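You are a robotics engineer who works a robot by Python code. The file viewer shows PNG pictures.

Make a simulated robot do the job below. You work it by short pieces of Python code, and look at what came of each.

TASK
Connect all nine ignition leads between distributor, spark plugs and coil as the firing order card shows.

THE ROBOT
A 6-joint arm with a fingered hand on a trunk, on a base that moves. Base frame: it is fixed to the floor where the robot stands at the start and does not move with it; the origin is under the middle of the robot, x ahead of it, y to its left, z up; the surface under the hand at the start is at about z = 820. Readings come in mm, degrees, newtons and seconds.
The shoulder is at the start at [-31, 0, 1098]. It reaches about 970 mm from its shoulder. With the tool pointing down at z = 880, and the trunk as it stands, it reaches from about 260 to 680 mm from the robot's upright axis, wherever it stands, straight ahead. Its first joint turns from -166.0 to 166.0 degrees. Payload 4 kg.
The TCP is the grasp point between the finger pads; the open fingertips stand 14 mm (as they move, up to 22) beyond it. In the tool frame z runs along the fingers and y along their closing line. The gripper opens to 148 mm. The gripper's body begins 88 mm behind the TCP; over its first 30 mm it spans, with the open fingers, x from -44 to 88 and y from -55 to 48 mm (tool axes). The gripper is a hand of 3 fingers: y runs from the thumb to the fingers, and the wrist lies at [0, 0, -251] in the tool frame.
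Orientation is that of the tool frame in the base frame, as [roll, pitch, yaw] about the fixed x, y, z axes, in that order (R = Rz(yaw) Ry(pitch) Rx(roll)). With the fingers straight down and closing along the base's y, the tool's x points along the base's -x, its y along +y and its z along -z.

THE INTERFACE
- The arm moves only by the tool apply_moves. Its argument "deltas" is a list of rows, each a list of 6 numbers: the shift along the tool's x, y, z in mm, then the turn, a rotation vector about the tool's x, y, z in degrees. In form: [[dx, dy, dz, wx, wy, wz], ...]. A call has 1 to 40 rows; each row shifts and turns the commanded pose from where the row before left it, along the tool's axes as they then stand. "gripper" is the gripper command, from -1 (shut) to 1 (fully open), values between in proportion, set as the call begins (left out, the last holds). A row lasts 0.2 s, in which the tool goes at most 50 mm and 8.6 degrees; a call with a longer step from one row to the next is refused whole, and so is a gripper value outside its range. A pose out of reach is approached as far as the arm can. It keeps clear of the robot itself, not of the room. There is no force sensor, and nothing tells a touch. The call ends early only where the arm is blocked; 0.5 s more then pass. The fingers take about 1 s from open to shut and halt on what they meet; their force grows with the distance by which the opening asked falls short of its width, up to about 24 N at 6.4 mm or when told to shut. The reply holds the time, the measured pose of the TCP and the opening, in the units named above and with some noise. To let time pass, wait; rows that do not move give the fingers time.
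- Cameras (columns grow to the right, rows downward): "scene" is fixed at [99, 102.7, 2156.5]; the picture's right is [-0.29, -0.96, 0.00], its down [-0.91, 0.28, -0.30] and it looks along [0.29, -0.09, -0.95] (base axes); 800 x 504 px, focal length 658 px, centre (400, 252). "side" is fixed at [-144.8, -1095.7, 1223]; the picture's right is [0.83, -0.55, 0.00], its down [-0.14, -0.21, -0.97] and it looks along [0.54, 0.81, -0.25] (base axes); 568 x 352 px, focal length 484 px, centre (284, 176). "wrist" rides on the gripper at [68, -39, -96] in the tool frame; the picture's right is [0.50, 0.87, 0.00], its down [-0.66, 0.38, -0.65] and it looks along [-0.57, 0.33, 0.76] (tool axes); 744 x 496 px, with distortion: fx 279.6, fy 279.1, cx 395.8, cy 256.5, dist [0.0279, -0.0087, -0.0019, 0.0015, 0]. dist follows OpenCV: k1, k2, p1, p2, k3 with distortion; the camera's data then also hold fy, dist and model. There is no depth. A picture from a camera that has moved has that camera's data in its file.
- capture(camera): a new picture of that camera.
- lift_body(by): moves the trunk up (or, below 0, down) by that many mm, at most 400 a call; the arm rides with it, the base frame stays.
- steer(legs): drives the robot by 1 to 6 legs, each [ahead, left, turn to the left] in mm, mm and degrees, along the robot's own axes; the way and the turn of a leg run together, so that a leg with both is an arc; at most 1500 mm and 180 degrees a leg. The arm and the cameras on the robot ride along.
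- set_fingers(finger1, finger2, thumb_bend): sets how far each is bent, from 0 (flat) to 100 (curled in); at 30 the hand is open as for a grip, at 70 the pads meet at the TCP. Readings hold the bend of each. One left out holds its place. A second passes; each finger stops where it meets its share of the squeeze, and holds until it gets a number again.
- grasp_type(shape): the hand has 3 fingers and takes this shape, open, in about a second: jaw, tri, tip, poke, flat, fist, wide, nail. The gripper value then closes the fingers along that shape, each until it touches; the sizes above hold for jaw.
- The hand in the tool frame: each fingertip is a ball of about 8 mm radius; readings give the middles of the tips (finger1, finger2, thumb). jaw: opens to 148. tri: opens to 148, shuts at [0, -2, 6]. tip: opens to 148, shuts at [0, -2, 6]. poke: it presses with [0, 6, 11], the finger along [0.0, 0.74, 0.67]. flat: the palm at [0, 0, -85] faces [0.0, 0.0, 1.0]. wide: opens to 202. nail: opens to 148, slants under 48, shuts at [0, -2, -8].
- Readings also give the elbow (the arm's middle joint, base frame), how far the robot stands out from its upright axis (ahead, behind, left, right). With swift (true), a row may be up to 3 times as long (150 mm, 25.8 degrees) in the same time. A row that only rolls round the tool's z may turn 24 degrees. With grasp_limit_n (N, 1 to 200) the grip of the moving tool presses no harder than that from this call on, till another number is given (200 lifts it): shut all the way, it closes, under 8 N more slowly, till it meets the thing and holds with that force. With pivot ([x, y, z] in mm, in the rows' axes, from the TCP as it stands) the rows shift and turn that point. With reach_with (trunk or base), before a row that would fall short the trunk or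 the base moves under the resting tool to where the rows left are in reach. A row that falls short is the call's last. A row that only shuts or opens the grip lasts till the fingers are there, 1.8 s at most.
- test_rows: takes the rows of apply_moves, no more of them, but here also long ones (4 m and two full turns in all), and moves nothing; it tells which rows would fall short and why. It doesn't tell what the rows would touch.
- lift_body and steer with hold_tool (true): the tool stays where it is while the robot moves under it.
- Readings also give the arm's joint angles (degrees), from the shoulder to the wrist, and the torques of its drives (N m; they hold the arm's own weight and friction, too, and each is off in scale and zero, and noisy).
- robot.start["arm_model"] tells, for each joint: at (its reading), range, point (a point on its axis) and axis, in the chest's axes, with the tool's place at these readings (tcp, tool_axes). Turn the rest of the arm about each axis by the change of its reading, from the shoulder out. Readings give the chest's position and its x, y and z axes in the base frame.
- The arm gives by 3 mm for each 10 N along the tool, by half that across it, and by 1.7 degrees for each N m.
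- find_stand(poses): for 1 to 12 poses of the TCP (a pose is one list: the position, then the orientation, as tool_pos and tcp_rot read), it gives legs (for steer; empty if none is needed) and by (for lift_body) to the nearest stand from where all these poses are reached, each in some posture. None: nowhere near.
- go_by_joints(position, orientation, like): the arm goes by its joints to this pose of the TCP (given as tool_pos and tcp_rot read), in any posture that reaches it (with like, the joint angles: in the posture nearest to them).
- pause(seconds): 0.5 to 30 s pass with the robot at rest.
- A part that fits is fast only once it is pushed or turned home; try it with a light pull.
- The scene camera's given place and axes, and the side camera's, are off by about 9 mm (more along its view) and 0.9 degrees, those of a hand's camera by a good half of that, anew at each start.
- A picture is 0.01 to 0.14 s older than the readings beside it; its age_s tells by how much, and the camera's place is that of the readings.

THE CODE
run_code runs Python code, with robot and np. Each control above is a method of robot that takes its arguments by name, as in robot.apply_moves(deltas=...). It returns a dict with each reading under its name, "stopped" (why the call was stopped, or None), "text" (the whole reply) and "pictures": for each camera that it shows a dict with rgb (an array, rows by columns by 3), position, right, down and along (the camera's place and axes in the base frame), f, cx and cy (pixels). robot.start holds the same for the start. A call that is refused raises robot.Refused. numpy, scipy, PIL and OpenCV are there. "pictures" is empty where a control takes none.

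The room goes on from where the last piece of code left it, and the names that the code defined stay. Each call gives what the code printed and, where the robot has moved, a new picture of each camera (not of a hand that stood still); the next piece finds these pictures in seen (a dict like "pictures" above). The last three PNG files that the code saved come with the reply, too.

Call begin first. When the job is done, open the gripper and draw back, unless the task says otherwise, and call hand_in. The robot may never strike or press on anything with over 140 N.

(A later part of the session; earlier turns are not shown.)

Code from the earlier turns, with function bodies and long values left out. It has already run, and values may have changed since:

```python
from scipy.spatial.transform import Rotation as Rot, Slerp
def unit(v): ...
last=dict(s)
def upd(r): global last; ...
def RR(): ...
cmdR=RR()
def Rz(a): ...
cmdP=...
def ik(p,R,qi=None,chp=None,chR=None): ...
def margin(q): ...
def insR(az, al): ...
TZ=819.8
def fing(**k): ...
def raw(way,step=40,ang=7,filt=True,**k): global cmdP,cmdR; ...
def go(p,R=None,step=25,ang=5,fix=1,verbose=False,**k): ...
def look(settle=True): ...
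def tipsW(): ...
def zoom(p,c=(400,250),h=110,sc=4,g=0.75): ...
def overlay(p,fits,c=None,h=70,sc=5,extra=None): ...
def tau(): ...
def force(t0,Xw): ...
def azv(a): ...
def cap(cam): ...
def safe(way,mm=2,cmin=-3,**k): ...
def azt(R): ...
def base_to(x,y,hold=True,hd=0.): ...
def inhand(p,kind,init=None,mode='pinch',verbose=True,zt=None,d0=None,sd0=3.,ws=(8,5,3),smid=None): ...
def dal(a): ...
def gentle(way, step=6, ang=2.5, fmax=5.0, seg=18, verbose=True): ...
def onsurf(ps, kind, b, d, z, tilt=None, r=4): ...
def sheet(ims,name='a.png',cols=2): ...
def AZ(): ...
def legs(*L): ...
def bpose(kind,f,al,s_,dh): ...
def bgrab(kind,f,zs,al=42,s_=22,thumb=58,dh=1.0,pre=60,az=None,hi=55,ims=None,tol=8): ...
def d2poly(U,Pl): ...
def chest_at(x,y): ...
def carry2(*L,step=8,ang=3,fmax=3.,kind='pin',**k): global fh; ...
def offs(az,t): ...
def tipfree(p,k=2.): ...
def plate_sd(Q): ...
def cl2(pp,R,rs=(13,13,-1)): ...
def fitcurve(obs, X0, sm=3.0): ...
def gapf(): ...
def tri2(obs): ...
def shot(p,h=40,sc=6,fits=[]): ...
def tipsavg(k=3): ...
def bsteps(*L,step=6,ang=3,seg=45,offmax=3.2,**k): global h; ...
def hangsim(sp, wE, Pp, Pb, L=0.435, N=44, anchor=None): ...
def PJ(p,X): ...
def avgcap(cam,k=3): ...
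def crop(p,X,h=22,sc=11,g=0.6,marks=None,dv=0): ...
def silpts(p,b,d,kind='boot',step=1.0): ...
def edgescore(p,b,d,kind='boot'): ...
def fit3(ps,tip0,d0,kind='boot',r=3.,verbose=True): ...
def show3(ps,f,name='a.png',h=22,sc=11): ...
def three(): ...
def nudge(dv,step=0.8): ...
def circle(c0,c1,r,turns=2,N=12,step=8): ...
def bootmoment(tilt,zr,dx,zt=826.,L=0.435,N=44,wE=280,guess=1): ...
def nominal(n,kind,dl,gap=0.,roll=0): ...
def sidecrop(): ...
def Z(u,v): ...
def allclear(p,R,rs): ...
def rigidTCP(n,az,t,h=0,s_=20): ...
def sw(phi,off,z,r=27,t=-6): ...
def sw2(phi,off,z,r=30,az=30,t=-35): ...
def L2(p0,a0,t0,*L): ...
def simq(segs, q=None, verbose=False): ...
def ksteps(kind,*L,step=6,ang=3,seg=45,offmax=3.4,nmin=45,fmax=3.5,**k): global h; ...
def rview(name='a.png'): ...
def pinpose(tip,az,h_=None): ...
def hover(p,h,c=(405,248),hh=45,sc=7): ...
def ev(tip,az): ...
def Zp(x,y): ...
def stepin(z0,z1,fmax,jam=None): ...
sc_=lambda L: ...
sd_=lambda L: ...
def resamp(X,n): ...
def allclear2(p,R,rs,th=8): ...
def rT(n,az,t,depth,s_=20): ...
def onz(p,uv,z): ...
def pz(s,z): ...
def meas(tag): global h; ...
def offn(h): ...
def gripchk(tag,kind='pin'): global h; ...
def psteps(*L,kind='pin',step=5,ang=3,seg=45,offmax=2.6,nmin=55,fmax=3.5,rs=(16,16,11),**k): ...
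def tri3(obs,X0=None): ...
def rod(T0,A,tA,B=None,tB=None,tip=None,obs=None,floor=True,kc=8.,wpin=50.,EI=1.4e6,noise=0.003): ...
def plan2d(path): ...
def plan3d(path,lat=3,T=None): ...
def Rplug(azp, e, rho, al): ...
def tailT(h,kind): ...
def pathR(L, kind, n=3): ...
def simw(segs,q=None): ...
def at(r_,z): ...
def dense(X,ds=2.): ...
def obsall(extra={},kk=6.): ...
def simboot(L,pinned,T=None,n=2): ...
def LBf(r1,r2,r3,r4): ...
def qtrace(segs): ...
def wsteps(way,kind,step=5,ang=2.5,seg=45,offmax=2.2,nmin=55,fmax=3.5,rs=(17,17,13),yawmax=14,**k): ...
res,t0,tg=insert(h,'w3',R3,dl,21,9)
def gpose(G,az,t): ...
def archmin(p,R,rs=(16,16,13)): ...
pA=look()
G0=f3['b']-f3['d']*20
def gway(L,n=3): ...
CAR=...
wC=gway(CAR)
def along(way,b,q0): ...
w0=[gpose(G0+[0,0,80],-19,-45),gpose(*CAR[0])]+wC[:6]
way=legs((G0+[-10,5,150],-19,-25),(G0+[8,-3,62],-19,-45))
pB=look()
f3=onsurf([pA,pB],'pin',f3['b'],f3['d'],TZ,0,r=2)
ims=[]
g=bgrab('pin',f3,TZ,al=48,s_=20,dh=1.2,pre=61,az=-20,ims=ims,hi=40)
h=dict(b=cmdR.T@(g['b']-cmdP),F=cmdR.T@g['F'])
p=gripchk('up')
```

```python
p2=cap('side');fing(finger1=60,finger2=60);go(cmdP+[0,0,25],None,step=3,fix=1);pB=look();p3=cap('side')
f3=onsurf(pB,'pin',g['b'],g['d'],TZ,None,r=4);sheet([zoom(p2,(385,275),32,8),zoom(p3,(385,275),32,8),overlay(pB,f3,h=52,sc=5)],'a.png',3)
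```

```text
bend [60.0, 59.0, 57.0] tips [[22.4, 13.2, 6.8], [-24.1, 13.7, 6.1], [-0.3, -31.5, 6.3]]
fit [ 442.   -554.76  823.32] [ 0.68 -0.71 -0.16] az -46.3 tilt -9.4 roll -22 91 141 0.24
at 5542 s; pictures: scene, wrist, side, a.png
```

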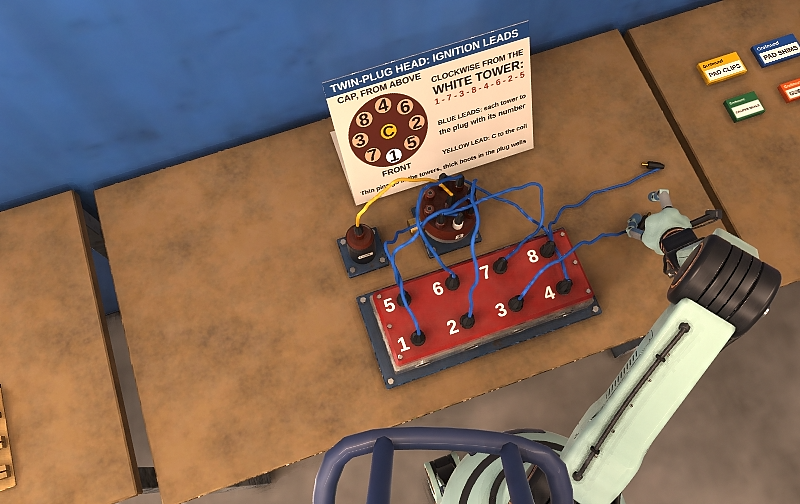

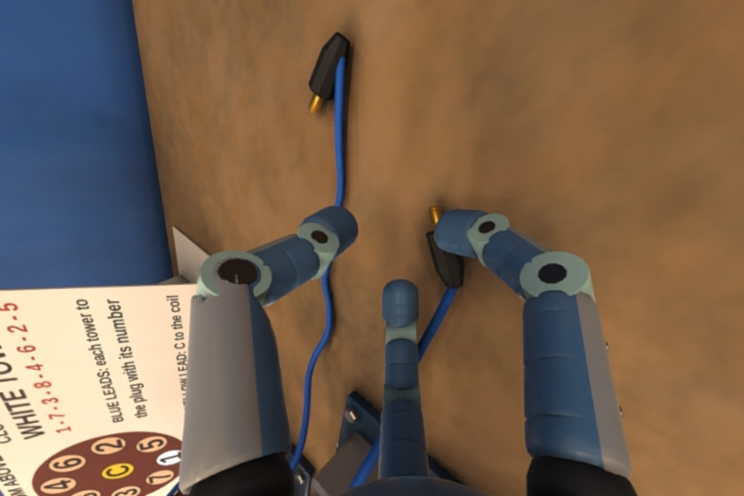

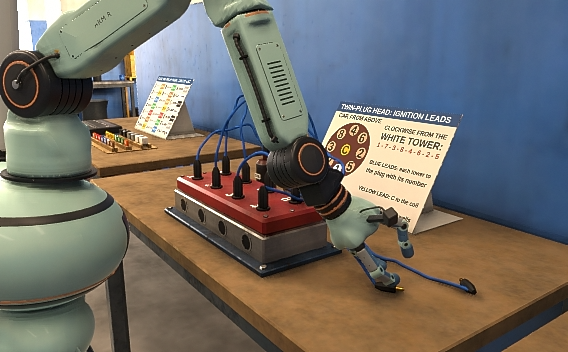

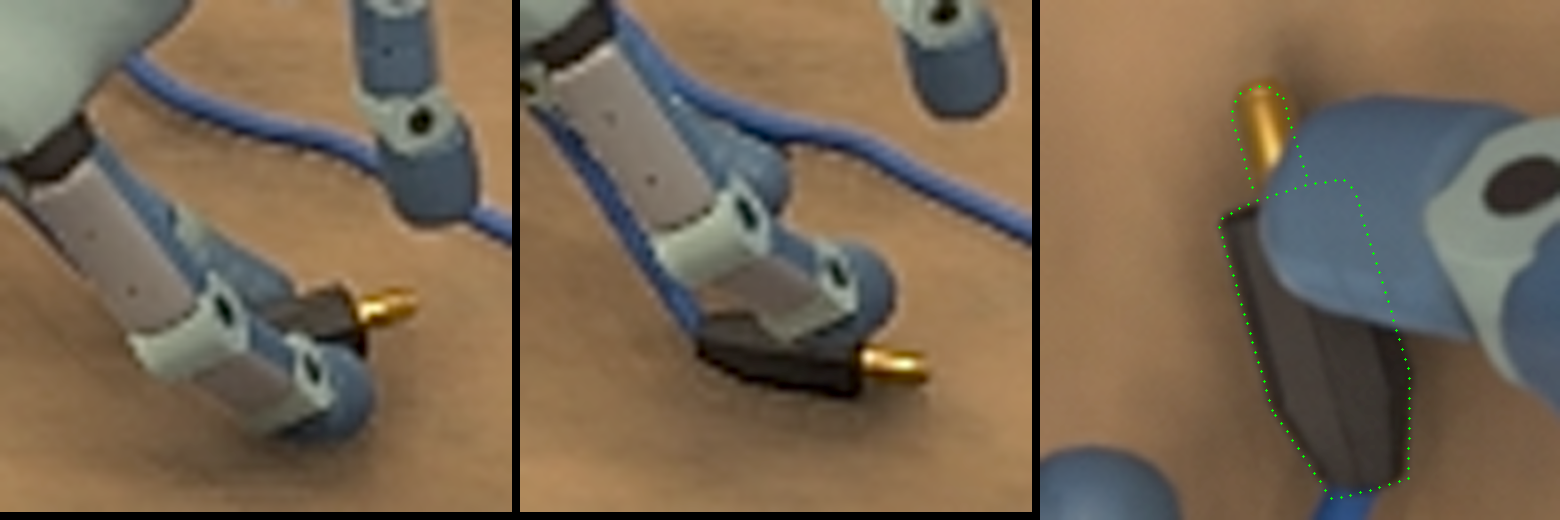

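```python
f3=onsurf(pB,'pin',[442,-554,827.2],azv(-46),TZ,0,r=3)
for al in (55,62,70):
  for b in ((-12,30),(-12,100),(-12,160)):
    pp,Rp=bpose('pin',f3,al,14,1.5);a_=azt(Rp)[0]-360
    print(al,b,along([(cmdP+[0,0,30],cmdR),(pp+[0,0,50],Rp),(pp,Rp),(pp+[-3,45,4],Rz(20)@Rp)],b,last['joint angles']))
```

```text
fit [ 442.28 -555.34  826.78] [ 0.67 -0.74 -0.04] az -48.2 tilt -2.3 roll -4 78 146 0.31
55 (-12, 30) (37, 5, 41, [54, 58, 0, 86, 88, 18, 72])
55 (-12, 100) (21, 14, 30, [58, 66, 0, 69, 61, 23, 97])
55 (-12, 160) (15, 27, 21, [61, 75, 0, 49, 44, 31, 115])
62 (-12, 30) (8, 15, 40, [53, 59, 0, 80, 51, 19, 110])
62 (-12, 100) (9, 26, 27, [57, 67, 0, 62, 36, 28, 123])
62 (-12, 160) (-98, 41, 24, [60, 102, 0, -12, 19, 64, 144])
70 (-12, 30) (1, 22, 41, [52, 61, 0, 72, 24, 28, 136])
70 (-12, 100) (3, 31, 30, [56, 71, 0, 50, 19, 40, 140])
70 (-12, 160) (-95, 49, 23, [58, 86, 0, 20, 16, 56, 143])
at 5542 s; pictures: none, as the robot has not moved
```

```python
def pgrab(f,al,s_,az,pre=61,thumb=58,hi=40,ims=None,dh=1.2):
    global h
    pp,Rp=bpose('pin',f,al,s_,dh);t=azt(Rp)[1];fing(finger1=pre,finger2=pre,thumb_bend=thumb)
    way=legs((pp+[0,0,hi],az,t))+[(pp+[0,0,20],Rp)];print(safe(way+[(pp+[0,0,3],Rp)],rs=(24,24,31),cmin=-3))
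    for w in way[:-1]: go(*w,step=12,ang=3,fix=0)
    assert gentle(way[-1:],step=6,seg=25,fmax=3.5,verbose=False);go(pp+[0,0,17],Rp,step=3,fix=1);p=look()
    g=onsurf(p,'pin',f['b'],f['d'],TZ,0,r=3)
    if ims is not None: ims.append(overlay(p,g,c=(410,255),h=70,sc=4))
    if np.linalg.norm(g['b']-f['b'])>6 or g['d']@f['d']<0.985 or g['n']<60: sheet(ims,'a.png',1);raise RuntimeError('pin not where expected')
    g['d']=unit(g['d']*[1,1,0]);pp,Rp=bpose('pin',g,al,s_,dh)
    go(pp+[0,0,11],Rp,step=2,ang=1,fix=0);go(pp+[0,0,8],Rp,step=2,fix=0);go(pp+[0,0,6],Rp,step=2,fix=0)
    t0=tau();log=[]
    for z in np.arange(5,-1.1,-0.8):
        raw([(pp+[0,0,z],Rp)],2,1,filt=False);F=force(t0,pp);log.append('%.1f:%.1f'%(z,F[2]))
        if F[2]>2.2: raw([(pp+[0,0,z+(F[2]-0.3)/1.8],Rp)],2,1,filt=False);break
    print(' '.join(log),'left %.1f'%(cmdP[2]-pp[2]))
    if cmdP[2]-pp[2]>4: raise RuntimeError('stopped high')
    fing(finger1=70,finger2=70);h=dict(b=cmdR.T@(g['b']-cmdP),F=cmdR.T@g['F']);gripchk('closed');return g
go(cmdP+[0,0,30],None,step=6,fix=0);base_to(-14,90)
ims=[];g=pgrab(f3,55,16,-48,ims=ims);go(cmdP+[0,0,5],None,step=1.5,fix=0);p=gripchk('up');ims.append(hover(p,h,c=(400,245),hh=70,sc=4));sheet(ims,'a.png',2);print(last['joint angles'])
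```

```text
base [-16.5, 90.9, 0.0] None []
bend [61.0, 61.0, 57.0] tips [[20.6, 11.3, 5.4], [-20.7, 12.3, 5.8], [-0.3, -31.5, 6.3]]
{'q': [55.0, 68.0, 0.0, 64.0, 32.0, 13.0, 145.0], 'margin': 23.9, 'err': 0.0, 'jump': 25.4, 'clear': [(2.3, 'table', 'finger'), (96.7, 'head', 'palm'), (104.3, 'plug w4', 'forearm')]}
fit [ 441.06 -557.06  826.89] [ 0.61 -0.79 -0.01] az -52.4 tilt -0.3 roll -4 119 154 0.15
5.0:-0.8 4.2:-0.4 3.4:0.1 2.6:0.4 1.8:0.3 1.0:4.0 left 3.1
bend [64.0, 65.0, 57.0] tips [[14.9, 5.8, 9.8], [-12.6, 4.8, 10.0], [-0.3, -31.5, 6.3]]
closed [ 434. -548.  841.] az -52 t -35 al 62.7 yaw -1.5 s 14.4 offn 1.5 n 69 gap 27.5 th -31.5
up [ 435. -548.  846.] az -52 t -35 al 64.6 yaw 0.9 s 15.3 offn 1.5 n 73 gap 27.3 th -31.5
[54.3, 67.0, 0.0, 64.6, 18.8, 11.6, 161.6]
at 5562 s; pictures: scene, wrist, side, a.png
```

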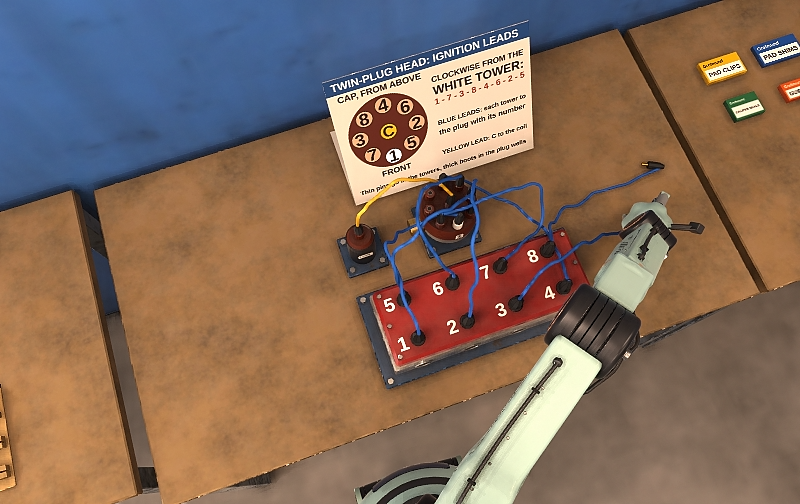

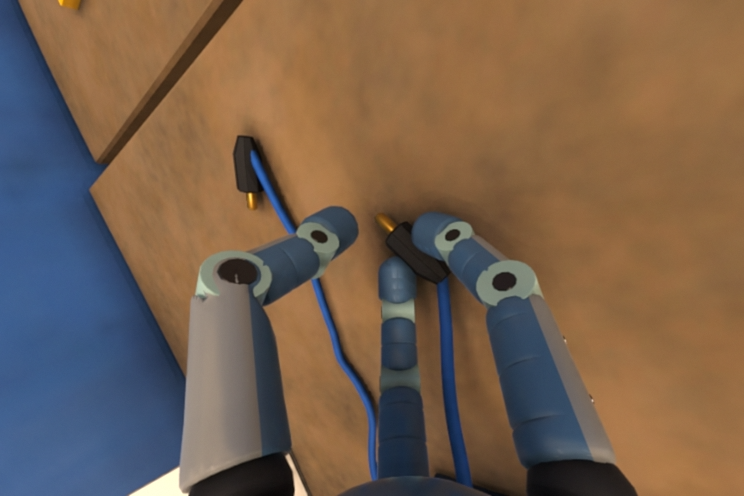

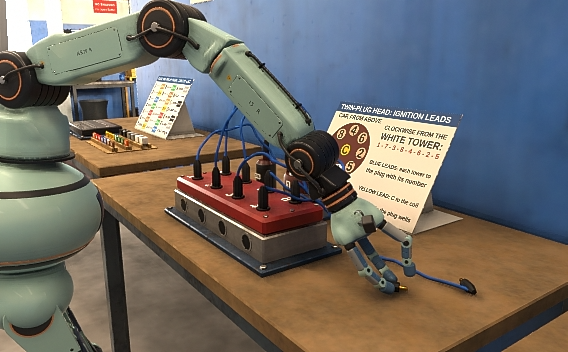

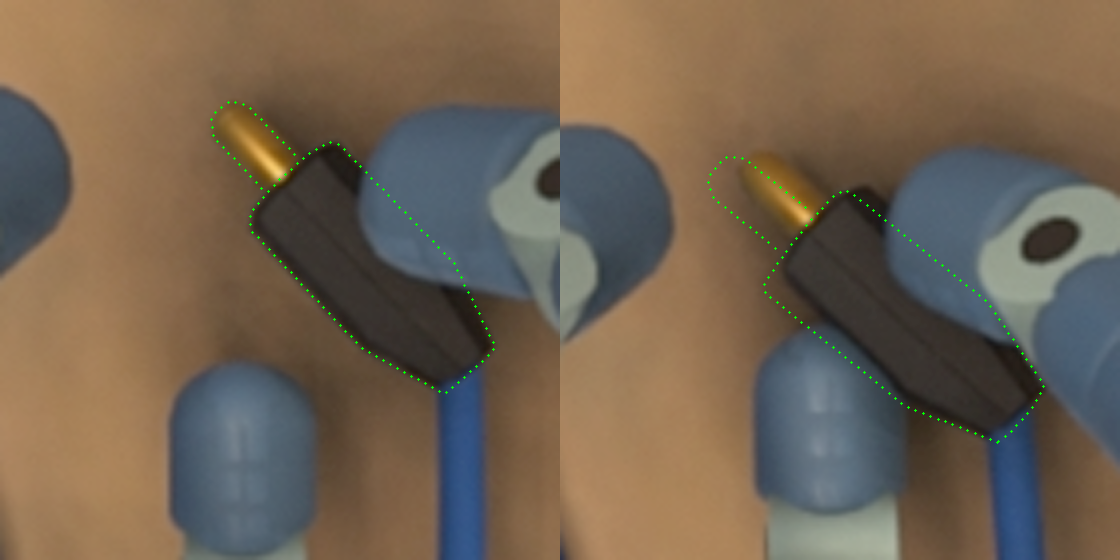

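```python
h2=inhand(p,'pin',mode='two',d0=dal(55),sd0=6,smid=15);print(offn(h2))
tail=g['b']-g['d']*36;P0=cmdP.copy();R0=cmdR.copy();print(tail)
way=[(tail+d_+Rz(a)@(P0-tail)+[0,0,z],Rz(a)@R0) for a,d_,z in ((8,np.array([0,10,0]),-2),(16,np.array([1,25,0]),-2),(25,np.array([2,42,0]),-2),(25,np.array([2,42,0]),-5))];print(safe(way,rs=(16,16,31),cmin=-3))
for w in way: go(*w,step=2,ang=1,fix=0)
print(gapf());fing(finger1=60,finger2=60);go(cmdP+[0,0,25],None,step=3,fix=1);pB=look();p3=cap('side')
f3=onsurf(pB,'pin',tail+[2,42,0]+azv(-27)*36,azv(-27),TZ,0,r=5);sheet([zoom(p3,(370,270),40,7),overlay(pB,f3,h=56,sc=5)],'a.png',2)
```

```text
in hand: tip [  0.31 -15.67  31.63] al 54.1 yaw -0.4 s 15.5 off [ 0.5 -2.6 -3.5] n 119 161 rms 0.17 tipd [14.4, 14.2, 29.8] | W [ 453.17 -572.54  829.44] [ 0.62 -0.79 -0.01]
3.5431254373803878
[ 419.09 -528.55  826.89]
{'q': [57.0, 65.0, 0.0, 71.0, 64.0, 21.0, 95.0], 'margin': 41.2, 'err': 0.0, 'jump': 30.8, 'clear': [(3.9, 'table', 'finger'), (57.6, 'head', 'finger'), (89.6, 'plug w4', 'wrist')]}
27.89731169844148
bend [61.0, 59.0, 57.0] tips [[19.3, 10.2, 10.4], [-23.9, 9.2, 10.1], [-0.3, -31.5, 6.3]]
fit [ 458.23 -504.43  826.81] [ 0.93 -0.38 -0.01] az -22.1 tilt -0.5 roll 3 101 143 0.18
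at 5574 s; pictures: scene, wrist, side, a.png
```

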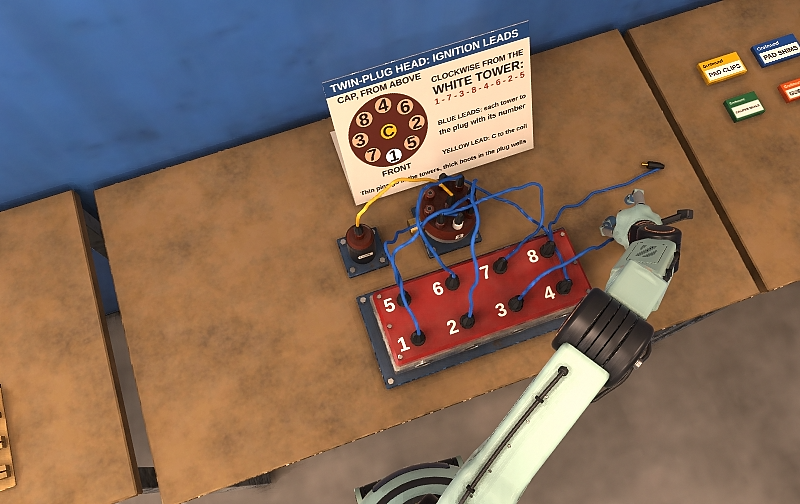

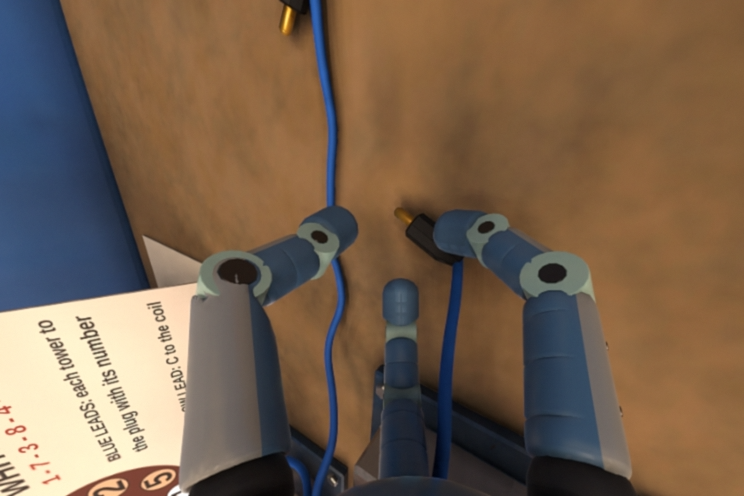

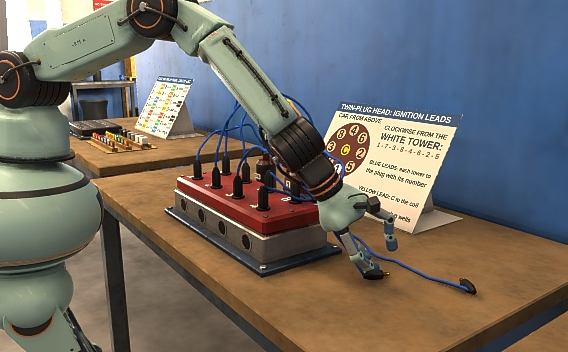

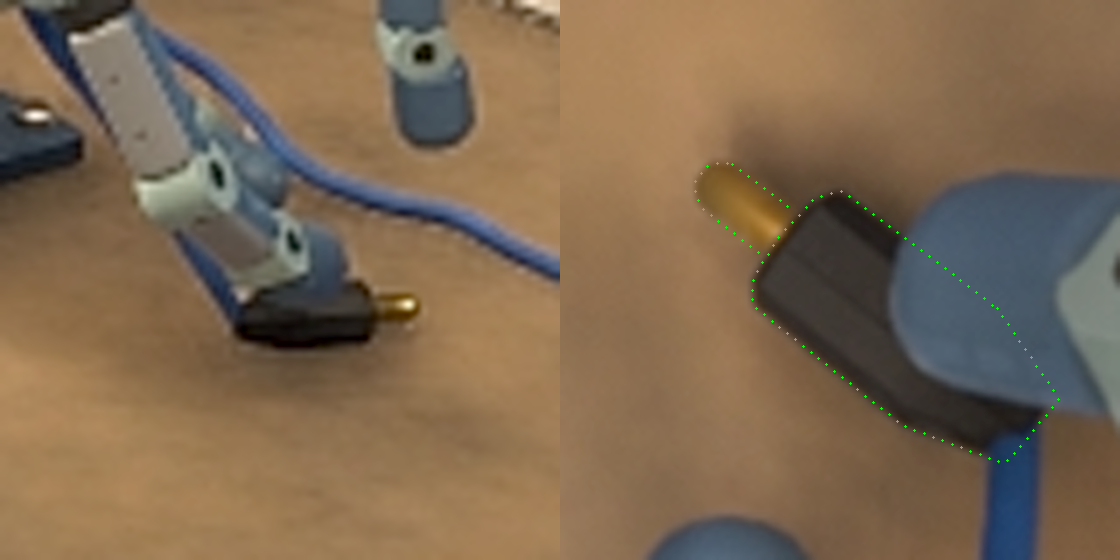

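```python
ims=[];g=pgrab(f3,62,12,-22,ims=ims,hi=30);go(cmdP+[0,0,3],None,step=1.5,fix=0)
tail=g['b']-g['d']*36;P0=cmdP.copy();R0=cmdR.copy();a0=np.degrees(np.arctan2(g['d'][1],g['d'][0]));print(tail,a0)
dA=-41-a0;dT=np.array([447,-492,0])-tail*[1,1,0]
way=[(tail+dT*u+Rz(dA*u)@(P0-tail)+[0,0,z],Rz(dA*u)@R0) for u,z in ((0.33,0),(0.66,0),(1,0),(1,-2.5))];print(safe(way,rs=(16,16,31),cmin=-3))
for w in way: go(*w,step=2,ang=1,fix=0)
print(gapf());fing(finger1=60,finger2=60);go(cmdP+[0,0,25],None,step=3,fix=1);pB=look()
f3=onsurf(pB,'pin',tail+dT+azv(-41)*36,azv(-41),TZ,0,r=5);ims.append(overlay(pB,f3,h=70,sc=4));sheet(ims,'a.png',2)
for b in ((-16,91),(-14,30),(-14,150)):
    pp,Rp=bpose('pin',f3,48,20,1.5);print(b,along([(cmdP+[0,0,10],cmdR),(pp+[0,0,30],Rp),(pp,Rp),(pp+[0,0,30],Rp),gpose(*CAR[1]),gpose(*CAR[2])],b,last['joint angles']))
```

```text
bend [61.0, 61.0, 57.0] tips [[20.3, 11.8, 6.3], [-21.0, 11.8, 6.6], [-0.3, -31.5, 6.3]]
{'q': [56.0, 69.0, 0.0, 59.0, 37.0, 31.0, 118.0], 'margin': 49.4, 'err': 0.0, 'jump': 24.0, 'clear': [(2.1, 'table', 'finger'), (64.2, 'head', 'finger'), (123.2, 'plug w4', 'forearm')]}
fit [ 458.81 -503.79  827.  ] [ 0.93 -0.38 -0.  ] az -22.2 tilt -0.0 roll -4 118 156 0.16
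5.0:0.2 4.2:-0.2 3.4:0.4 2.6:0.8 1.8:0.9 1.0:1.8 0.2:3.3 left 1.9
bend [63.0, 62.0, 57.0] tips [[17.8, 6.7, 10.0], [-18.4, 8.0, 9.1], [-0.3, -31.5, 6.3]]
closed [ 453. -501.  840.] az -22 t -28 al 66.2 yaw 0.5 s 10.7 offn 3.3 n 82 gap 36.2 th -31.5
[ 425.47 -490.21  827.  ] -22.1559901408634
{'q': [52.0, 69.0, 0.0, 58.0, 19.0, 24.0, 155.0], 'margin': 17.4, 'err': 0.0, 'jump': 13.8, 'clear': [(3.8, 'table', 'finger'), (69.0, 'head', 'finger'), (106.0, 'plug w8', 'wrist')]}
28.87005368890054
bend [63.0, 60.0, 57.0] tips [[8.7, 4.9, 14.4], [-20.8, 11.5, 10.8], [-0.3, -31.5, 6.3]]
fit [ 476.14 -504.96  826.72] [ 0.98 -0.19 -0.02] az -10.9 tilt -1.1 roll -2 119 141 0.18
(-16, 91) (42, 24, 32, [51, 55, 0, 44, 19, 68, 121])
(-14, 30) (51, 17, 45, [47, 45, 0, 64, 20, 58, 121])
(-14, 150) (-82, 35, 25, [54, 68, 0, 19, 18, 80, 122])
at 5598 s; pictures: scene, wrist, side, a.png
```

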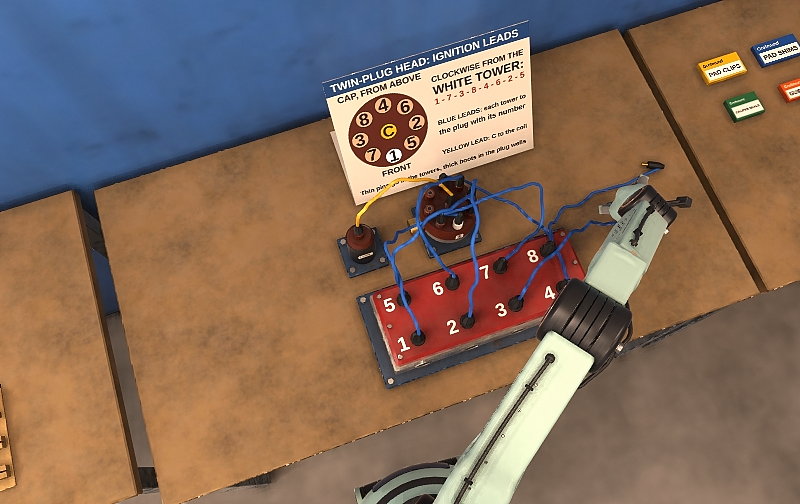

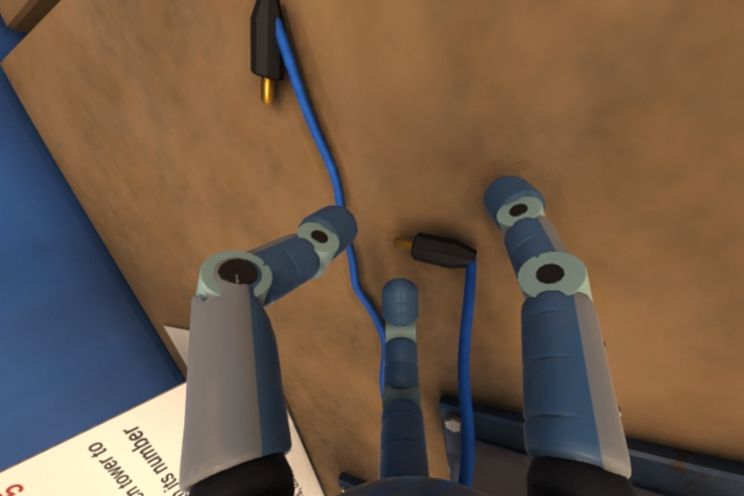

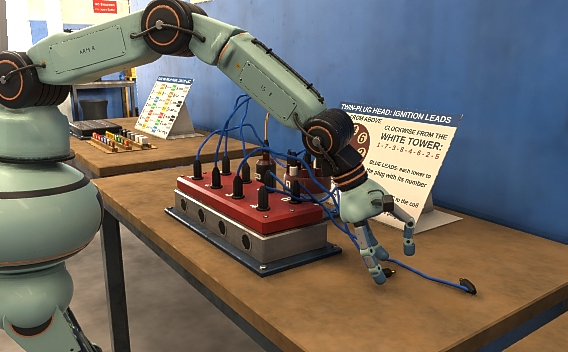

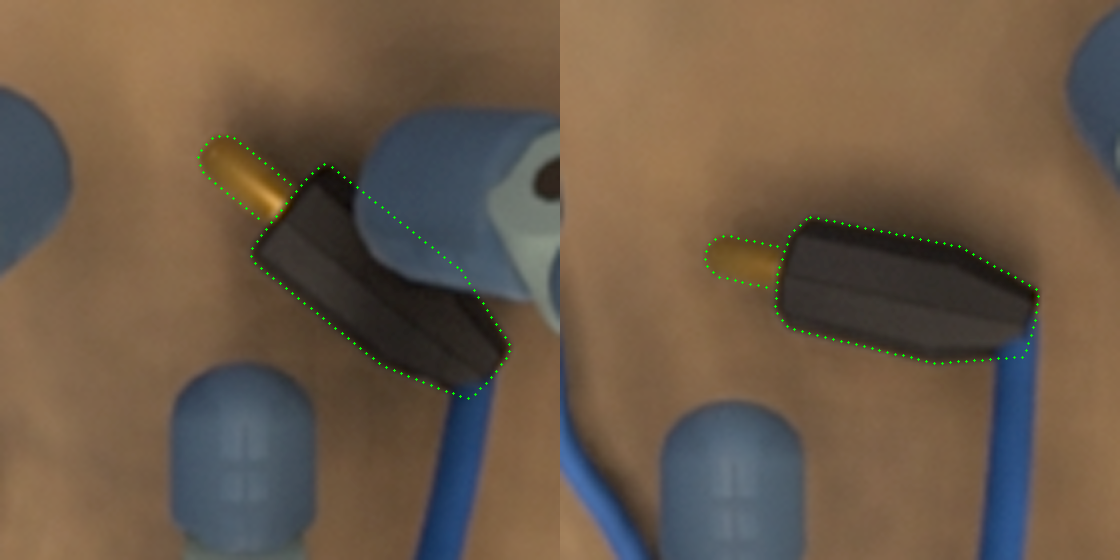

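```python
print(last['bend'],last['fingertips']);go(cmdP+[0,0,25],None,step=4,fix=0)
fing(finger1=45,finger2=45);fing(finger1=61,finger2=61);upd(robot.pause(seconds=0.5));print(last['bend'],last['fingertips']);a,b=rview('a.png')
```

```text
[44.0, 60.0, 57.0] [[46.1, 27.3, 14.8], [-23.1, 13.4, 5.9], [-0.3, -31.5, 6.3]]
bend [46.0, 45.0, 57.0] tips [[46.1, 26.7, 5.7], [-46.1, 27.1, 6.2], [-0.3, -31.5, 6.3]]
bend [61.0, 61.0, 57.0] tips [[22.2, 13.4, 5.4], [-22.2, 12.3, 5.7], [-0.3, -31.5, 6.3]]
[61.0, 61.0, 57.0] [[22.2, 13.4, 5.4], [-21.5, 12.5, 6.4], [-0.3, -31.5, 6.3]]
at 5603 s; pictures: scene, wrist, side, a.png
```

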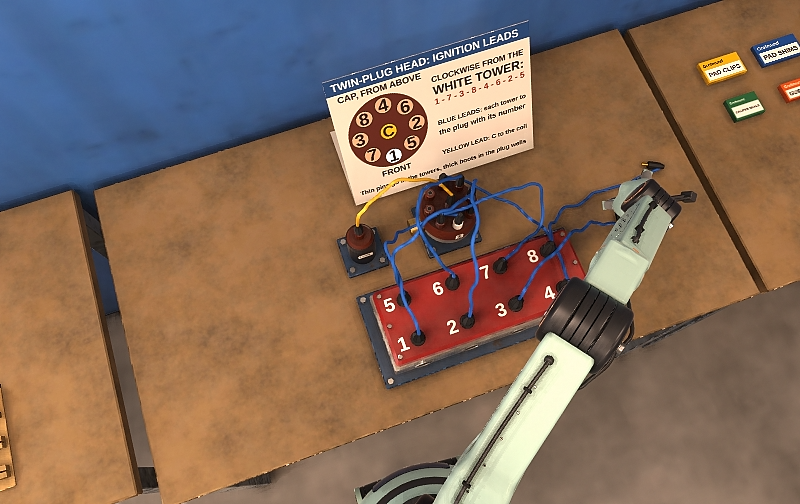

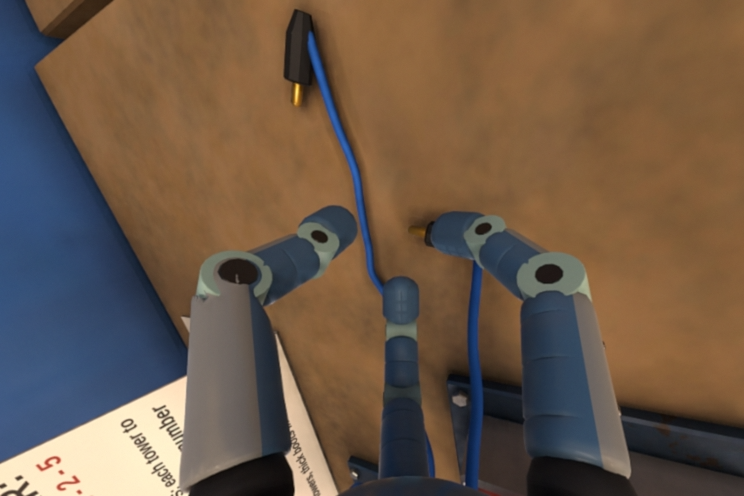

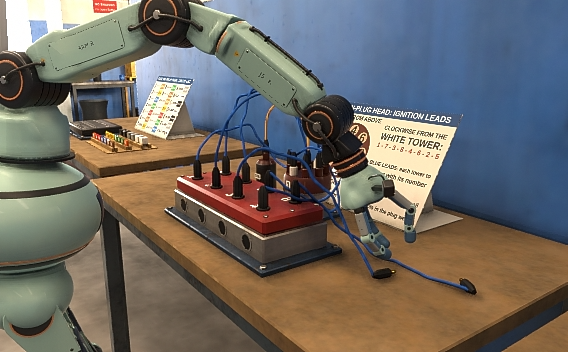

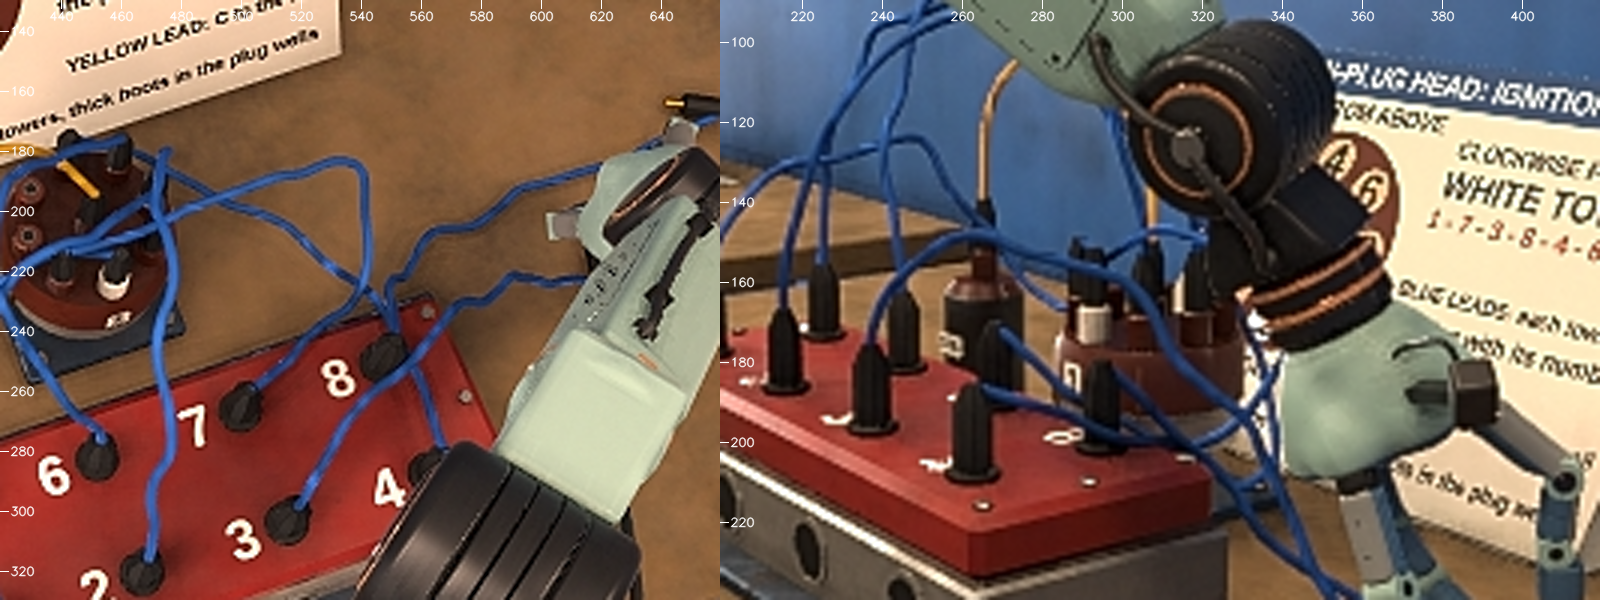

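```python
base_to(-14,-60)
pp,Rp=bpose('pin',dict(b=f3['b']*[1,1,0]+[0,0,827.1],d=unit(f3['d']*[1,1,0])),42,19,1.2);a_=azt(Rp)[0]-360
way=legs((pp+[0,0,45],a_,-48))+[(pp+[0,0,20],Rp)];print(safe(way,rs=(24,24,31)))
for w in way: go(*w,step=6,ang=2,fix=0)
go(pp+[0,0,18],Rp,step=3,fix=1);p=look();g=onsurf(p,'pin',f3['b'],f3['d'],TZ,None,r=3);ims=[overlay(p,g,c=(410,255),h=70,sc=4)]
pp,Rp=bpose('pin',dict(b=g['b']*[1,1,0]+[0,0,827.1],d=unit(g['d']*[1,1,0])),42,19,1.2)
go(pp+[0,0,11],Rp,step=2,ang=1,fix=0);go(pp+[0,0,7],Rp,step=2,fix=0);t0=tau();go(pp+[0,0,3.5],Rp,step=1.2,fix=0);print(force(t0,pp),tipsW()[:,2]-TZ)
p=look();g2=onsurf(p,'pin',g['b'],g['d'],TZ,None,r=3);ims.append(overlay(p,g2,c=(410,255),h=70,sc=4));ims.append(zoom(cap('side'),(378,268),28,10));sheet(ims,'a.png',3)
```

```text
base [-14.3, -56.8, -0.1] None []
Traceback (most recent call last):
  File "code546", line 3, in <module>
    way=legs((pp+[0,0,45],a_,-48))+[(pp+[0,0,20],Rp)];print(safe(way,rs=(24,24,31)))
                                                            ~~~~^^^^^^^^^^^^^^^^^^^
  File "code54", line 53, in safe
    if c['margin']<mm or c['err']>1 or c['jump']>35 or c['clear'][0][0]<cmin: raise RuntimeError('unsafe '+str(c))
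                                                                              ^^^^^^^^^^^^^^^^^^^^^^^^^^^^^^^^^^^^
RuntimeError: unsafe {'q': [53.0, 56.0, 0.0, 100.0, 117.0, 37.0, 29.0], 'margin': 44.6, 'err': 0.0, 'jump': 67.0, 'clear': [(18.5, 'table', 'finger'), (68.6, 'head', 'finger'), (106.9, 'plug w4', 'wrist')]}
at 5607 s; pictures: scene, wrist, side
```

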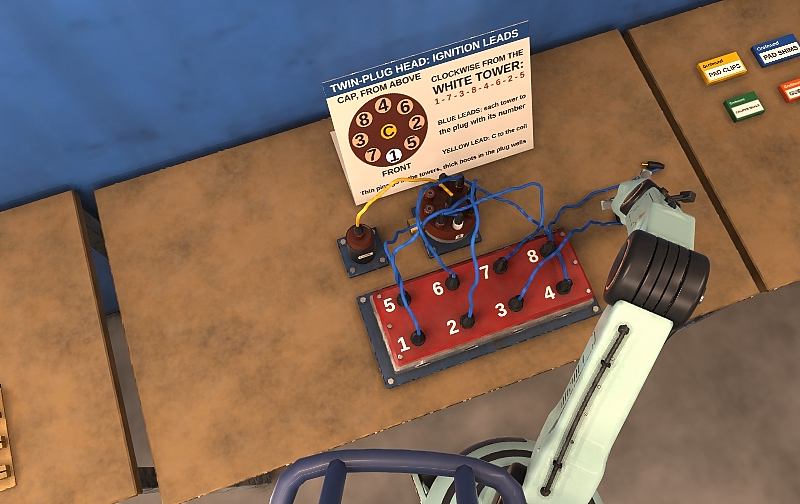

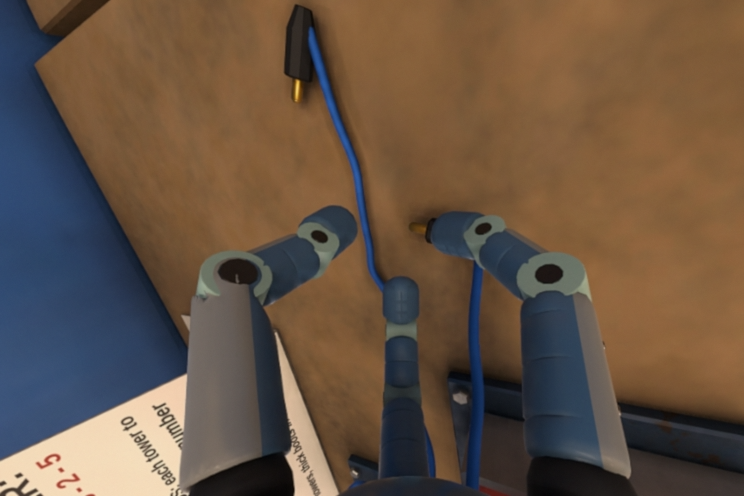

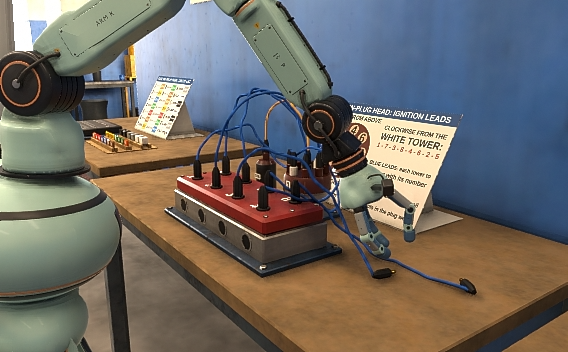

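```python
print(last['joint angles'],AZ(),azt(cmdR))
go(cmdP+[0,0,5],insR(-28,-28),step=2,ang=0.7,fix=0);print(last['joint angles'])
way=legs((pp+[0,0,45],a_,-48))+[(pp+[0,0,20],Rp)];print(safe(way,rs=(24,24,31)))
for w in way: go(*w,step=6,ang=2,fix=0)
go(pp+[0,0,18],Rp,step=3,fix=1);p=look();g=onsurf(p,'pin',f3['b'],f3['d'],TZ,None,r=3);ims=[overlay(p,g,c=(410,255),h=70,sc=4)]
pp,Rp=bpose('pin',dict(b=g['b']*[1,1,0]+[0,0,827.1],d=unit(g['d']*[1,1,0])),42,19,1.2)
go(pp+[0,0,11],Rp,step=2,ang=1,fix=0);go(pp+[0,0,7],Rp,step=2,fix=0);t0=tau();go(pp+[0,0,3.5],Rp,step=1.2,fix=0);print(force(t0,pp),tipsW()[:,2]-TZ)
p=look();g2=onsurf(p,'pin',g['b'],g['d'],TZ,None,r=3);ims.append(overlay(p,g2,c=(410,255),h=70,sc=4));ims.append(zoom(cap('side'),(378,268),28,10));sheet(ims,'a.png',3)
```

```text
[42.4, 48.1, 0.0, 93.9, 18.4, 7.4, 161.9] -41.35448088793237 (np.float64(318.64551911206763), np.float64(-28.065846454148634))
[45.6, 48.2, 0.0, 92.5, 48.5, 14.4, 117.8]
Traceback (most recent call last):
  File "code547", line 3, in <module>
    way=legs((pp+[0,0,45],a_,-48))+[(pp+[0,0,20],Rp)];print(safe(way,rs=(24,24,31)))
                                                            ~~~~^^^^^^^^^^^^^^^^^^^
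  File "code54", line 53, in safe
    if c['margin']<mm or c['err']>1 or c['jump']>35 or c['clear'][0][0]<cmin: raise RuntimeError('unsafe '+str(c))
                                                                              ^^^^^^^^^^^^^^^^^^^^^^^^^^^^^^^^^^^^
RuntimeError: unsafe {'q': [53.0, 56.0, 0.0, 100.0, 117.0, 37.0, 29.0], 'margin': 45.4, 'err': 0.0, 'jump': 38.7, 'clear': [(18.5, 'table', 'finger'), (68.6, 'head', 'finger'), (114.3, 'plug w4', 'wrist')]}
at 5611 s; pictures: scene, wrist, side
```

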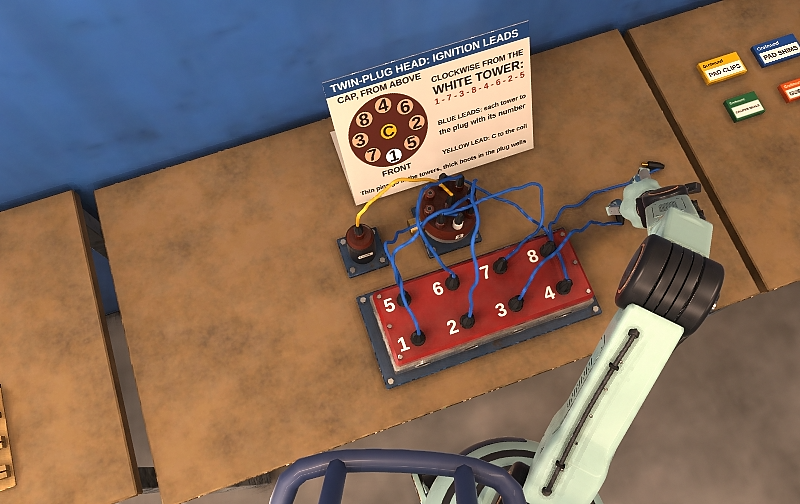

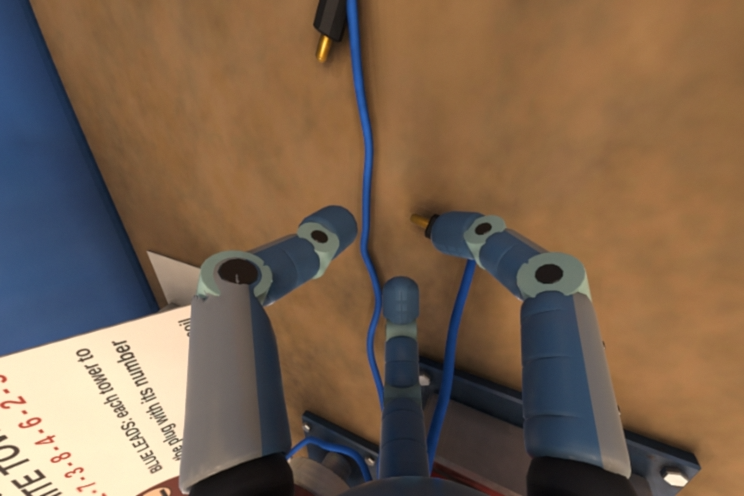

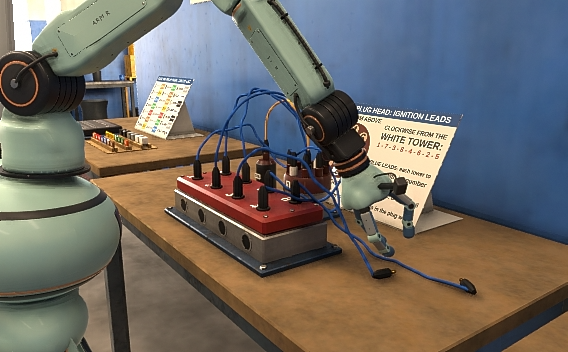

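```python
go(cmdP,insR(a_,-30),step=2,ang=1,fix=0);print(last['joint angles'])
way=legs((pp+[0,0,45],a_,-48))+[(pp+[0,0,20],Rp)];print(safe(way,rs=(24,24,31)))
for w in way: go(*w,step=6,ang=1.5,fix=0)
go(pp+[0,0,18],Rp,step=3,fix=1);p=look();g=onsurf(p,'pin',f3['b'],f3['d'],TZ,None,r=3);ims=[overlay(p,g,c=(410,255),h=70,sc=4)]
pp,Rp=bpose('pin',dict(b=g['b']*[1,1,0]+[0,0,827.1],d=unit(g['d']*[1,1,0])),42,19,1.2)
go(pp+[0,0,11],Rp,step=2,ang=1,fix=0);go(pp+[0,0,7],Rp,step=2,fix=0);t0=tau();go(pp+[0,0,3.5],Rp,step=1.2,fix=0);print(force(t0,pp),tipsW()[:,2]-TZ)
p=look();g2=onsurf(p,'pin',g['b'],g['d'],TZ,None,r=3);ims.append(overlay(p,g2,c=(410,255),h=70,sc=4));ims.append(zoom(cap('side'),(378,268),28,10));sheet(ims,'a.png',3)
```

```text
[49.0, 49.7, 0.0, 90.6, 61.2, 23.6, 88.5]
Traceback (most recent call last):
  File "code548", line 2, in <module>
    way=legs((pp+[0,0,45],a_,-48))+[(pp+[0,0,20],Rp)];print(safe(way,rs=(24,24,31)))
                                                            ~~~~^^^^^^^^^^^^^^^^^^^
  File "code54", line 53, in safe
    if c['margin']<mm or c['err']>1 or c['jump']>35 or c['clear'][0][0]<cmin: raise RuntimeError('unsafe '+str(c))
                                                                              ^^^^^^^^^^^^^^^^^^^^^^^^^^^^^^^^^^^^
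RuntimeError: unsafe {'q': [53.0, 56.0, 0.0, 100.0, 117.0, 37.0, 29.0], 'margin': 45.4, 'err': 0.0, 'jump': 35.2, 'clear': [(18.5, 'table', 'finger'), (68.6, 'head', 'finger'), (114.3, 'plug w4', 'wrist')]}
at 5615 s; pictures: scene, wrist, side
```

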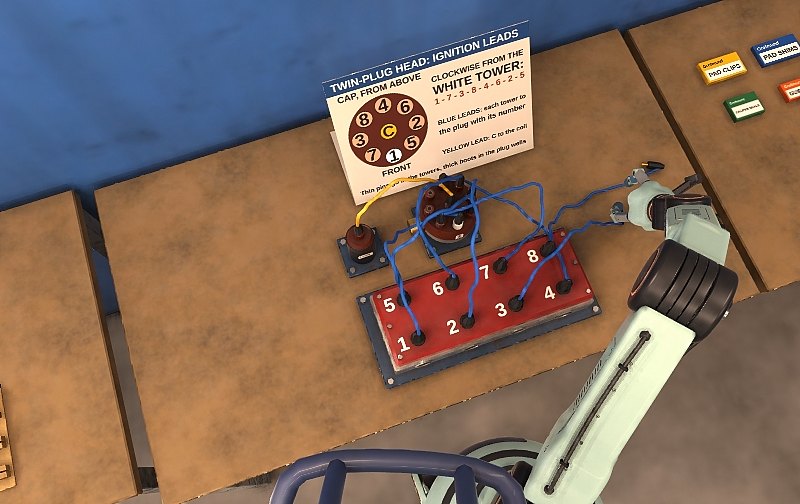

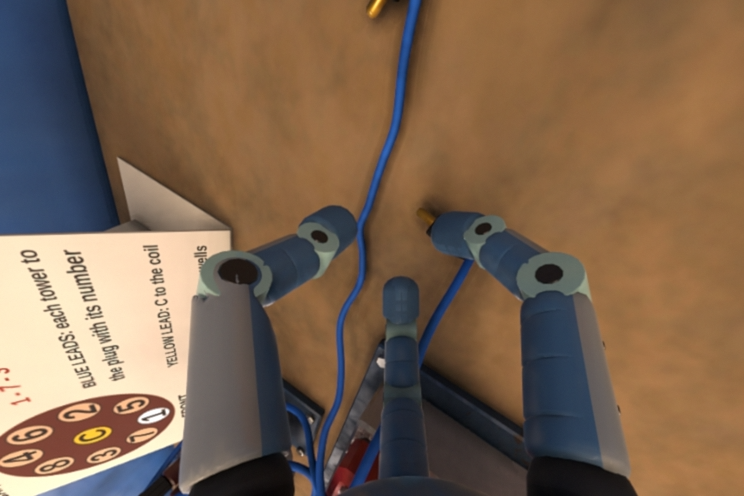

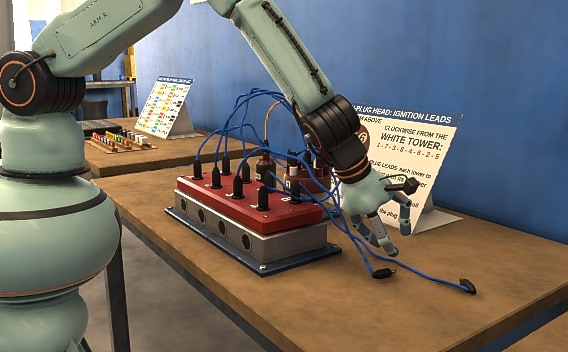

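```python
way=legs((cmdP+[0,0,0],a_,-36),(cmdP+[0,0,0],a_,-42),(pp+[0,0,45],a_,-48))+[(pp+[0,0,20],Rp)];print(safe(way,rs=(24,24,31)))
for w in way: go(*w,step=6,ang=1.5,fix=0)
go(pp+[0,0,18],Rp,step=3,fix=1);p=look();g=onsurf(p,'pin',f3['b'],f3['d'],TZ,None,r=3);ims=[overlay(p,g,c=(410,255),h=70,sc=4)]
pp,Rp=bpose('pin',dict(b=g['b']*[1,1,0]+[0,0,827.1],d=unit(g['d']*[1,1,0])),42,19,1.2)
go(pp+[0,0,11],Rp,step=2,ang=1,fix=0);go(pp+[0,0,7],Rp,step=2,fix=0);t0=tau();go(pp+[0,0,3.5],Rp,step=1.2,fix=0);print(force(t0,pp),tipsW()[:,2]-TZ)
p=look();g2=onsurf(p,'pin',g['b'],g['d'],TZ,None,r=3);ims.append(overlay(p,g2,c=(410,255),h=70,sc=4));ims.append(zoom(cap('side'),(378,268),28,10));sheet(ims,'a.png',3)
```

```text
{'q': [53.0, 56.0, 0.0, 100.0, 117.0, 37.0, 29.0], 'margin': 45.4, 'err': 0.0, 'jump': 22.3, 'clear': [(18.5, 'table', 'finger'), (68.6, 'head', 'finger'), (114.3, 'plug w4', 'wrist')]}
fit [ 471.83 -504.48  833.4 ] [ 0.94 -0.22  0.27] az -13.0 tilt 15.6 roll -2 119 159 0.25
[-0.02 -0.13 -0.32] [ 9.46  9.64 42.3 ]
fit [ 472.69 -506.03  833.84] [ 0.93 -0.24  0.28] az -14.6 tilt 16.3 roll -3 136 169 0.25
at 5626 s; pictures: scene, wrist, side, a.png
```

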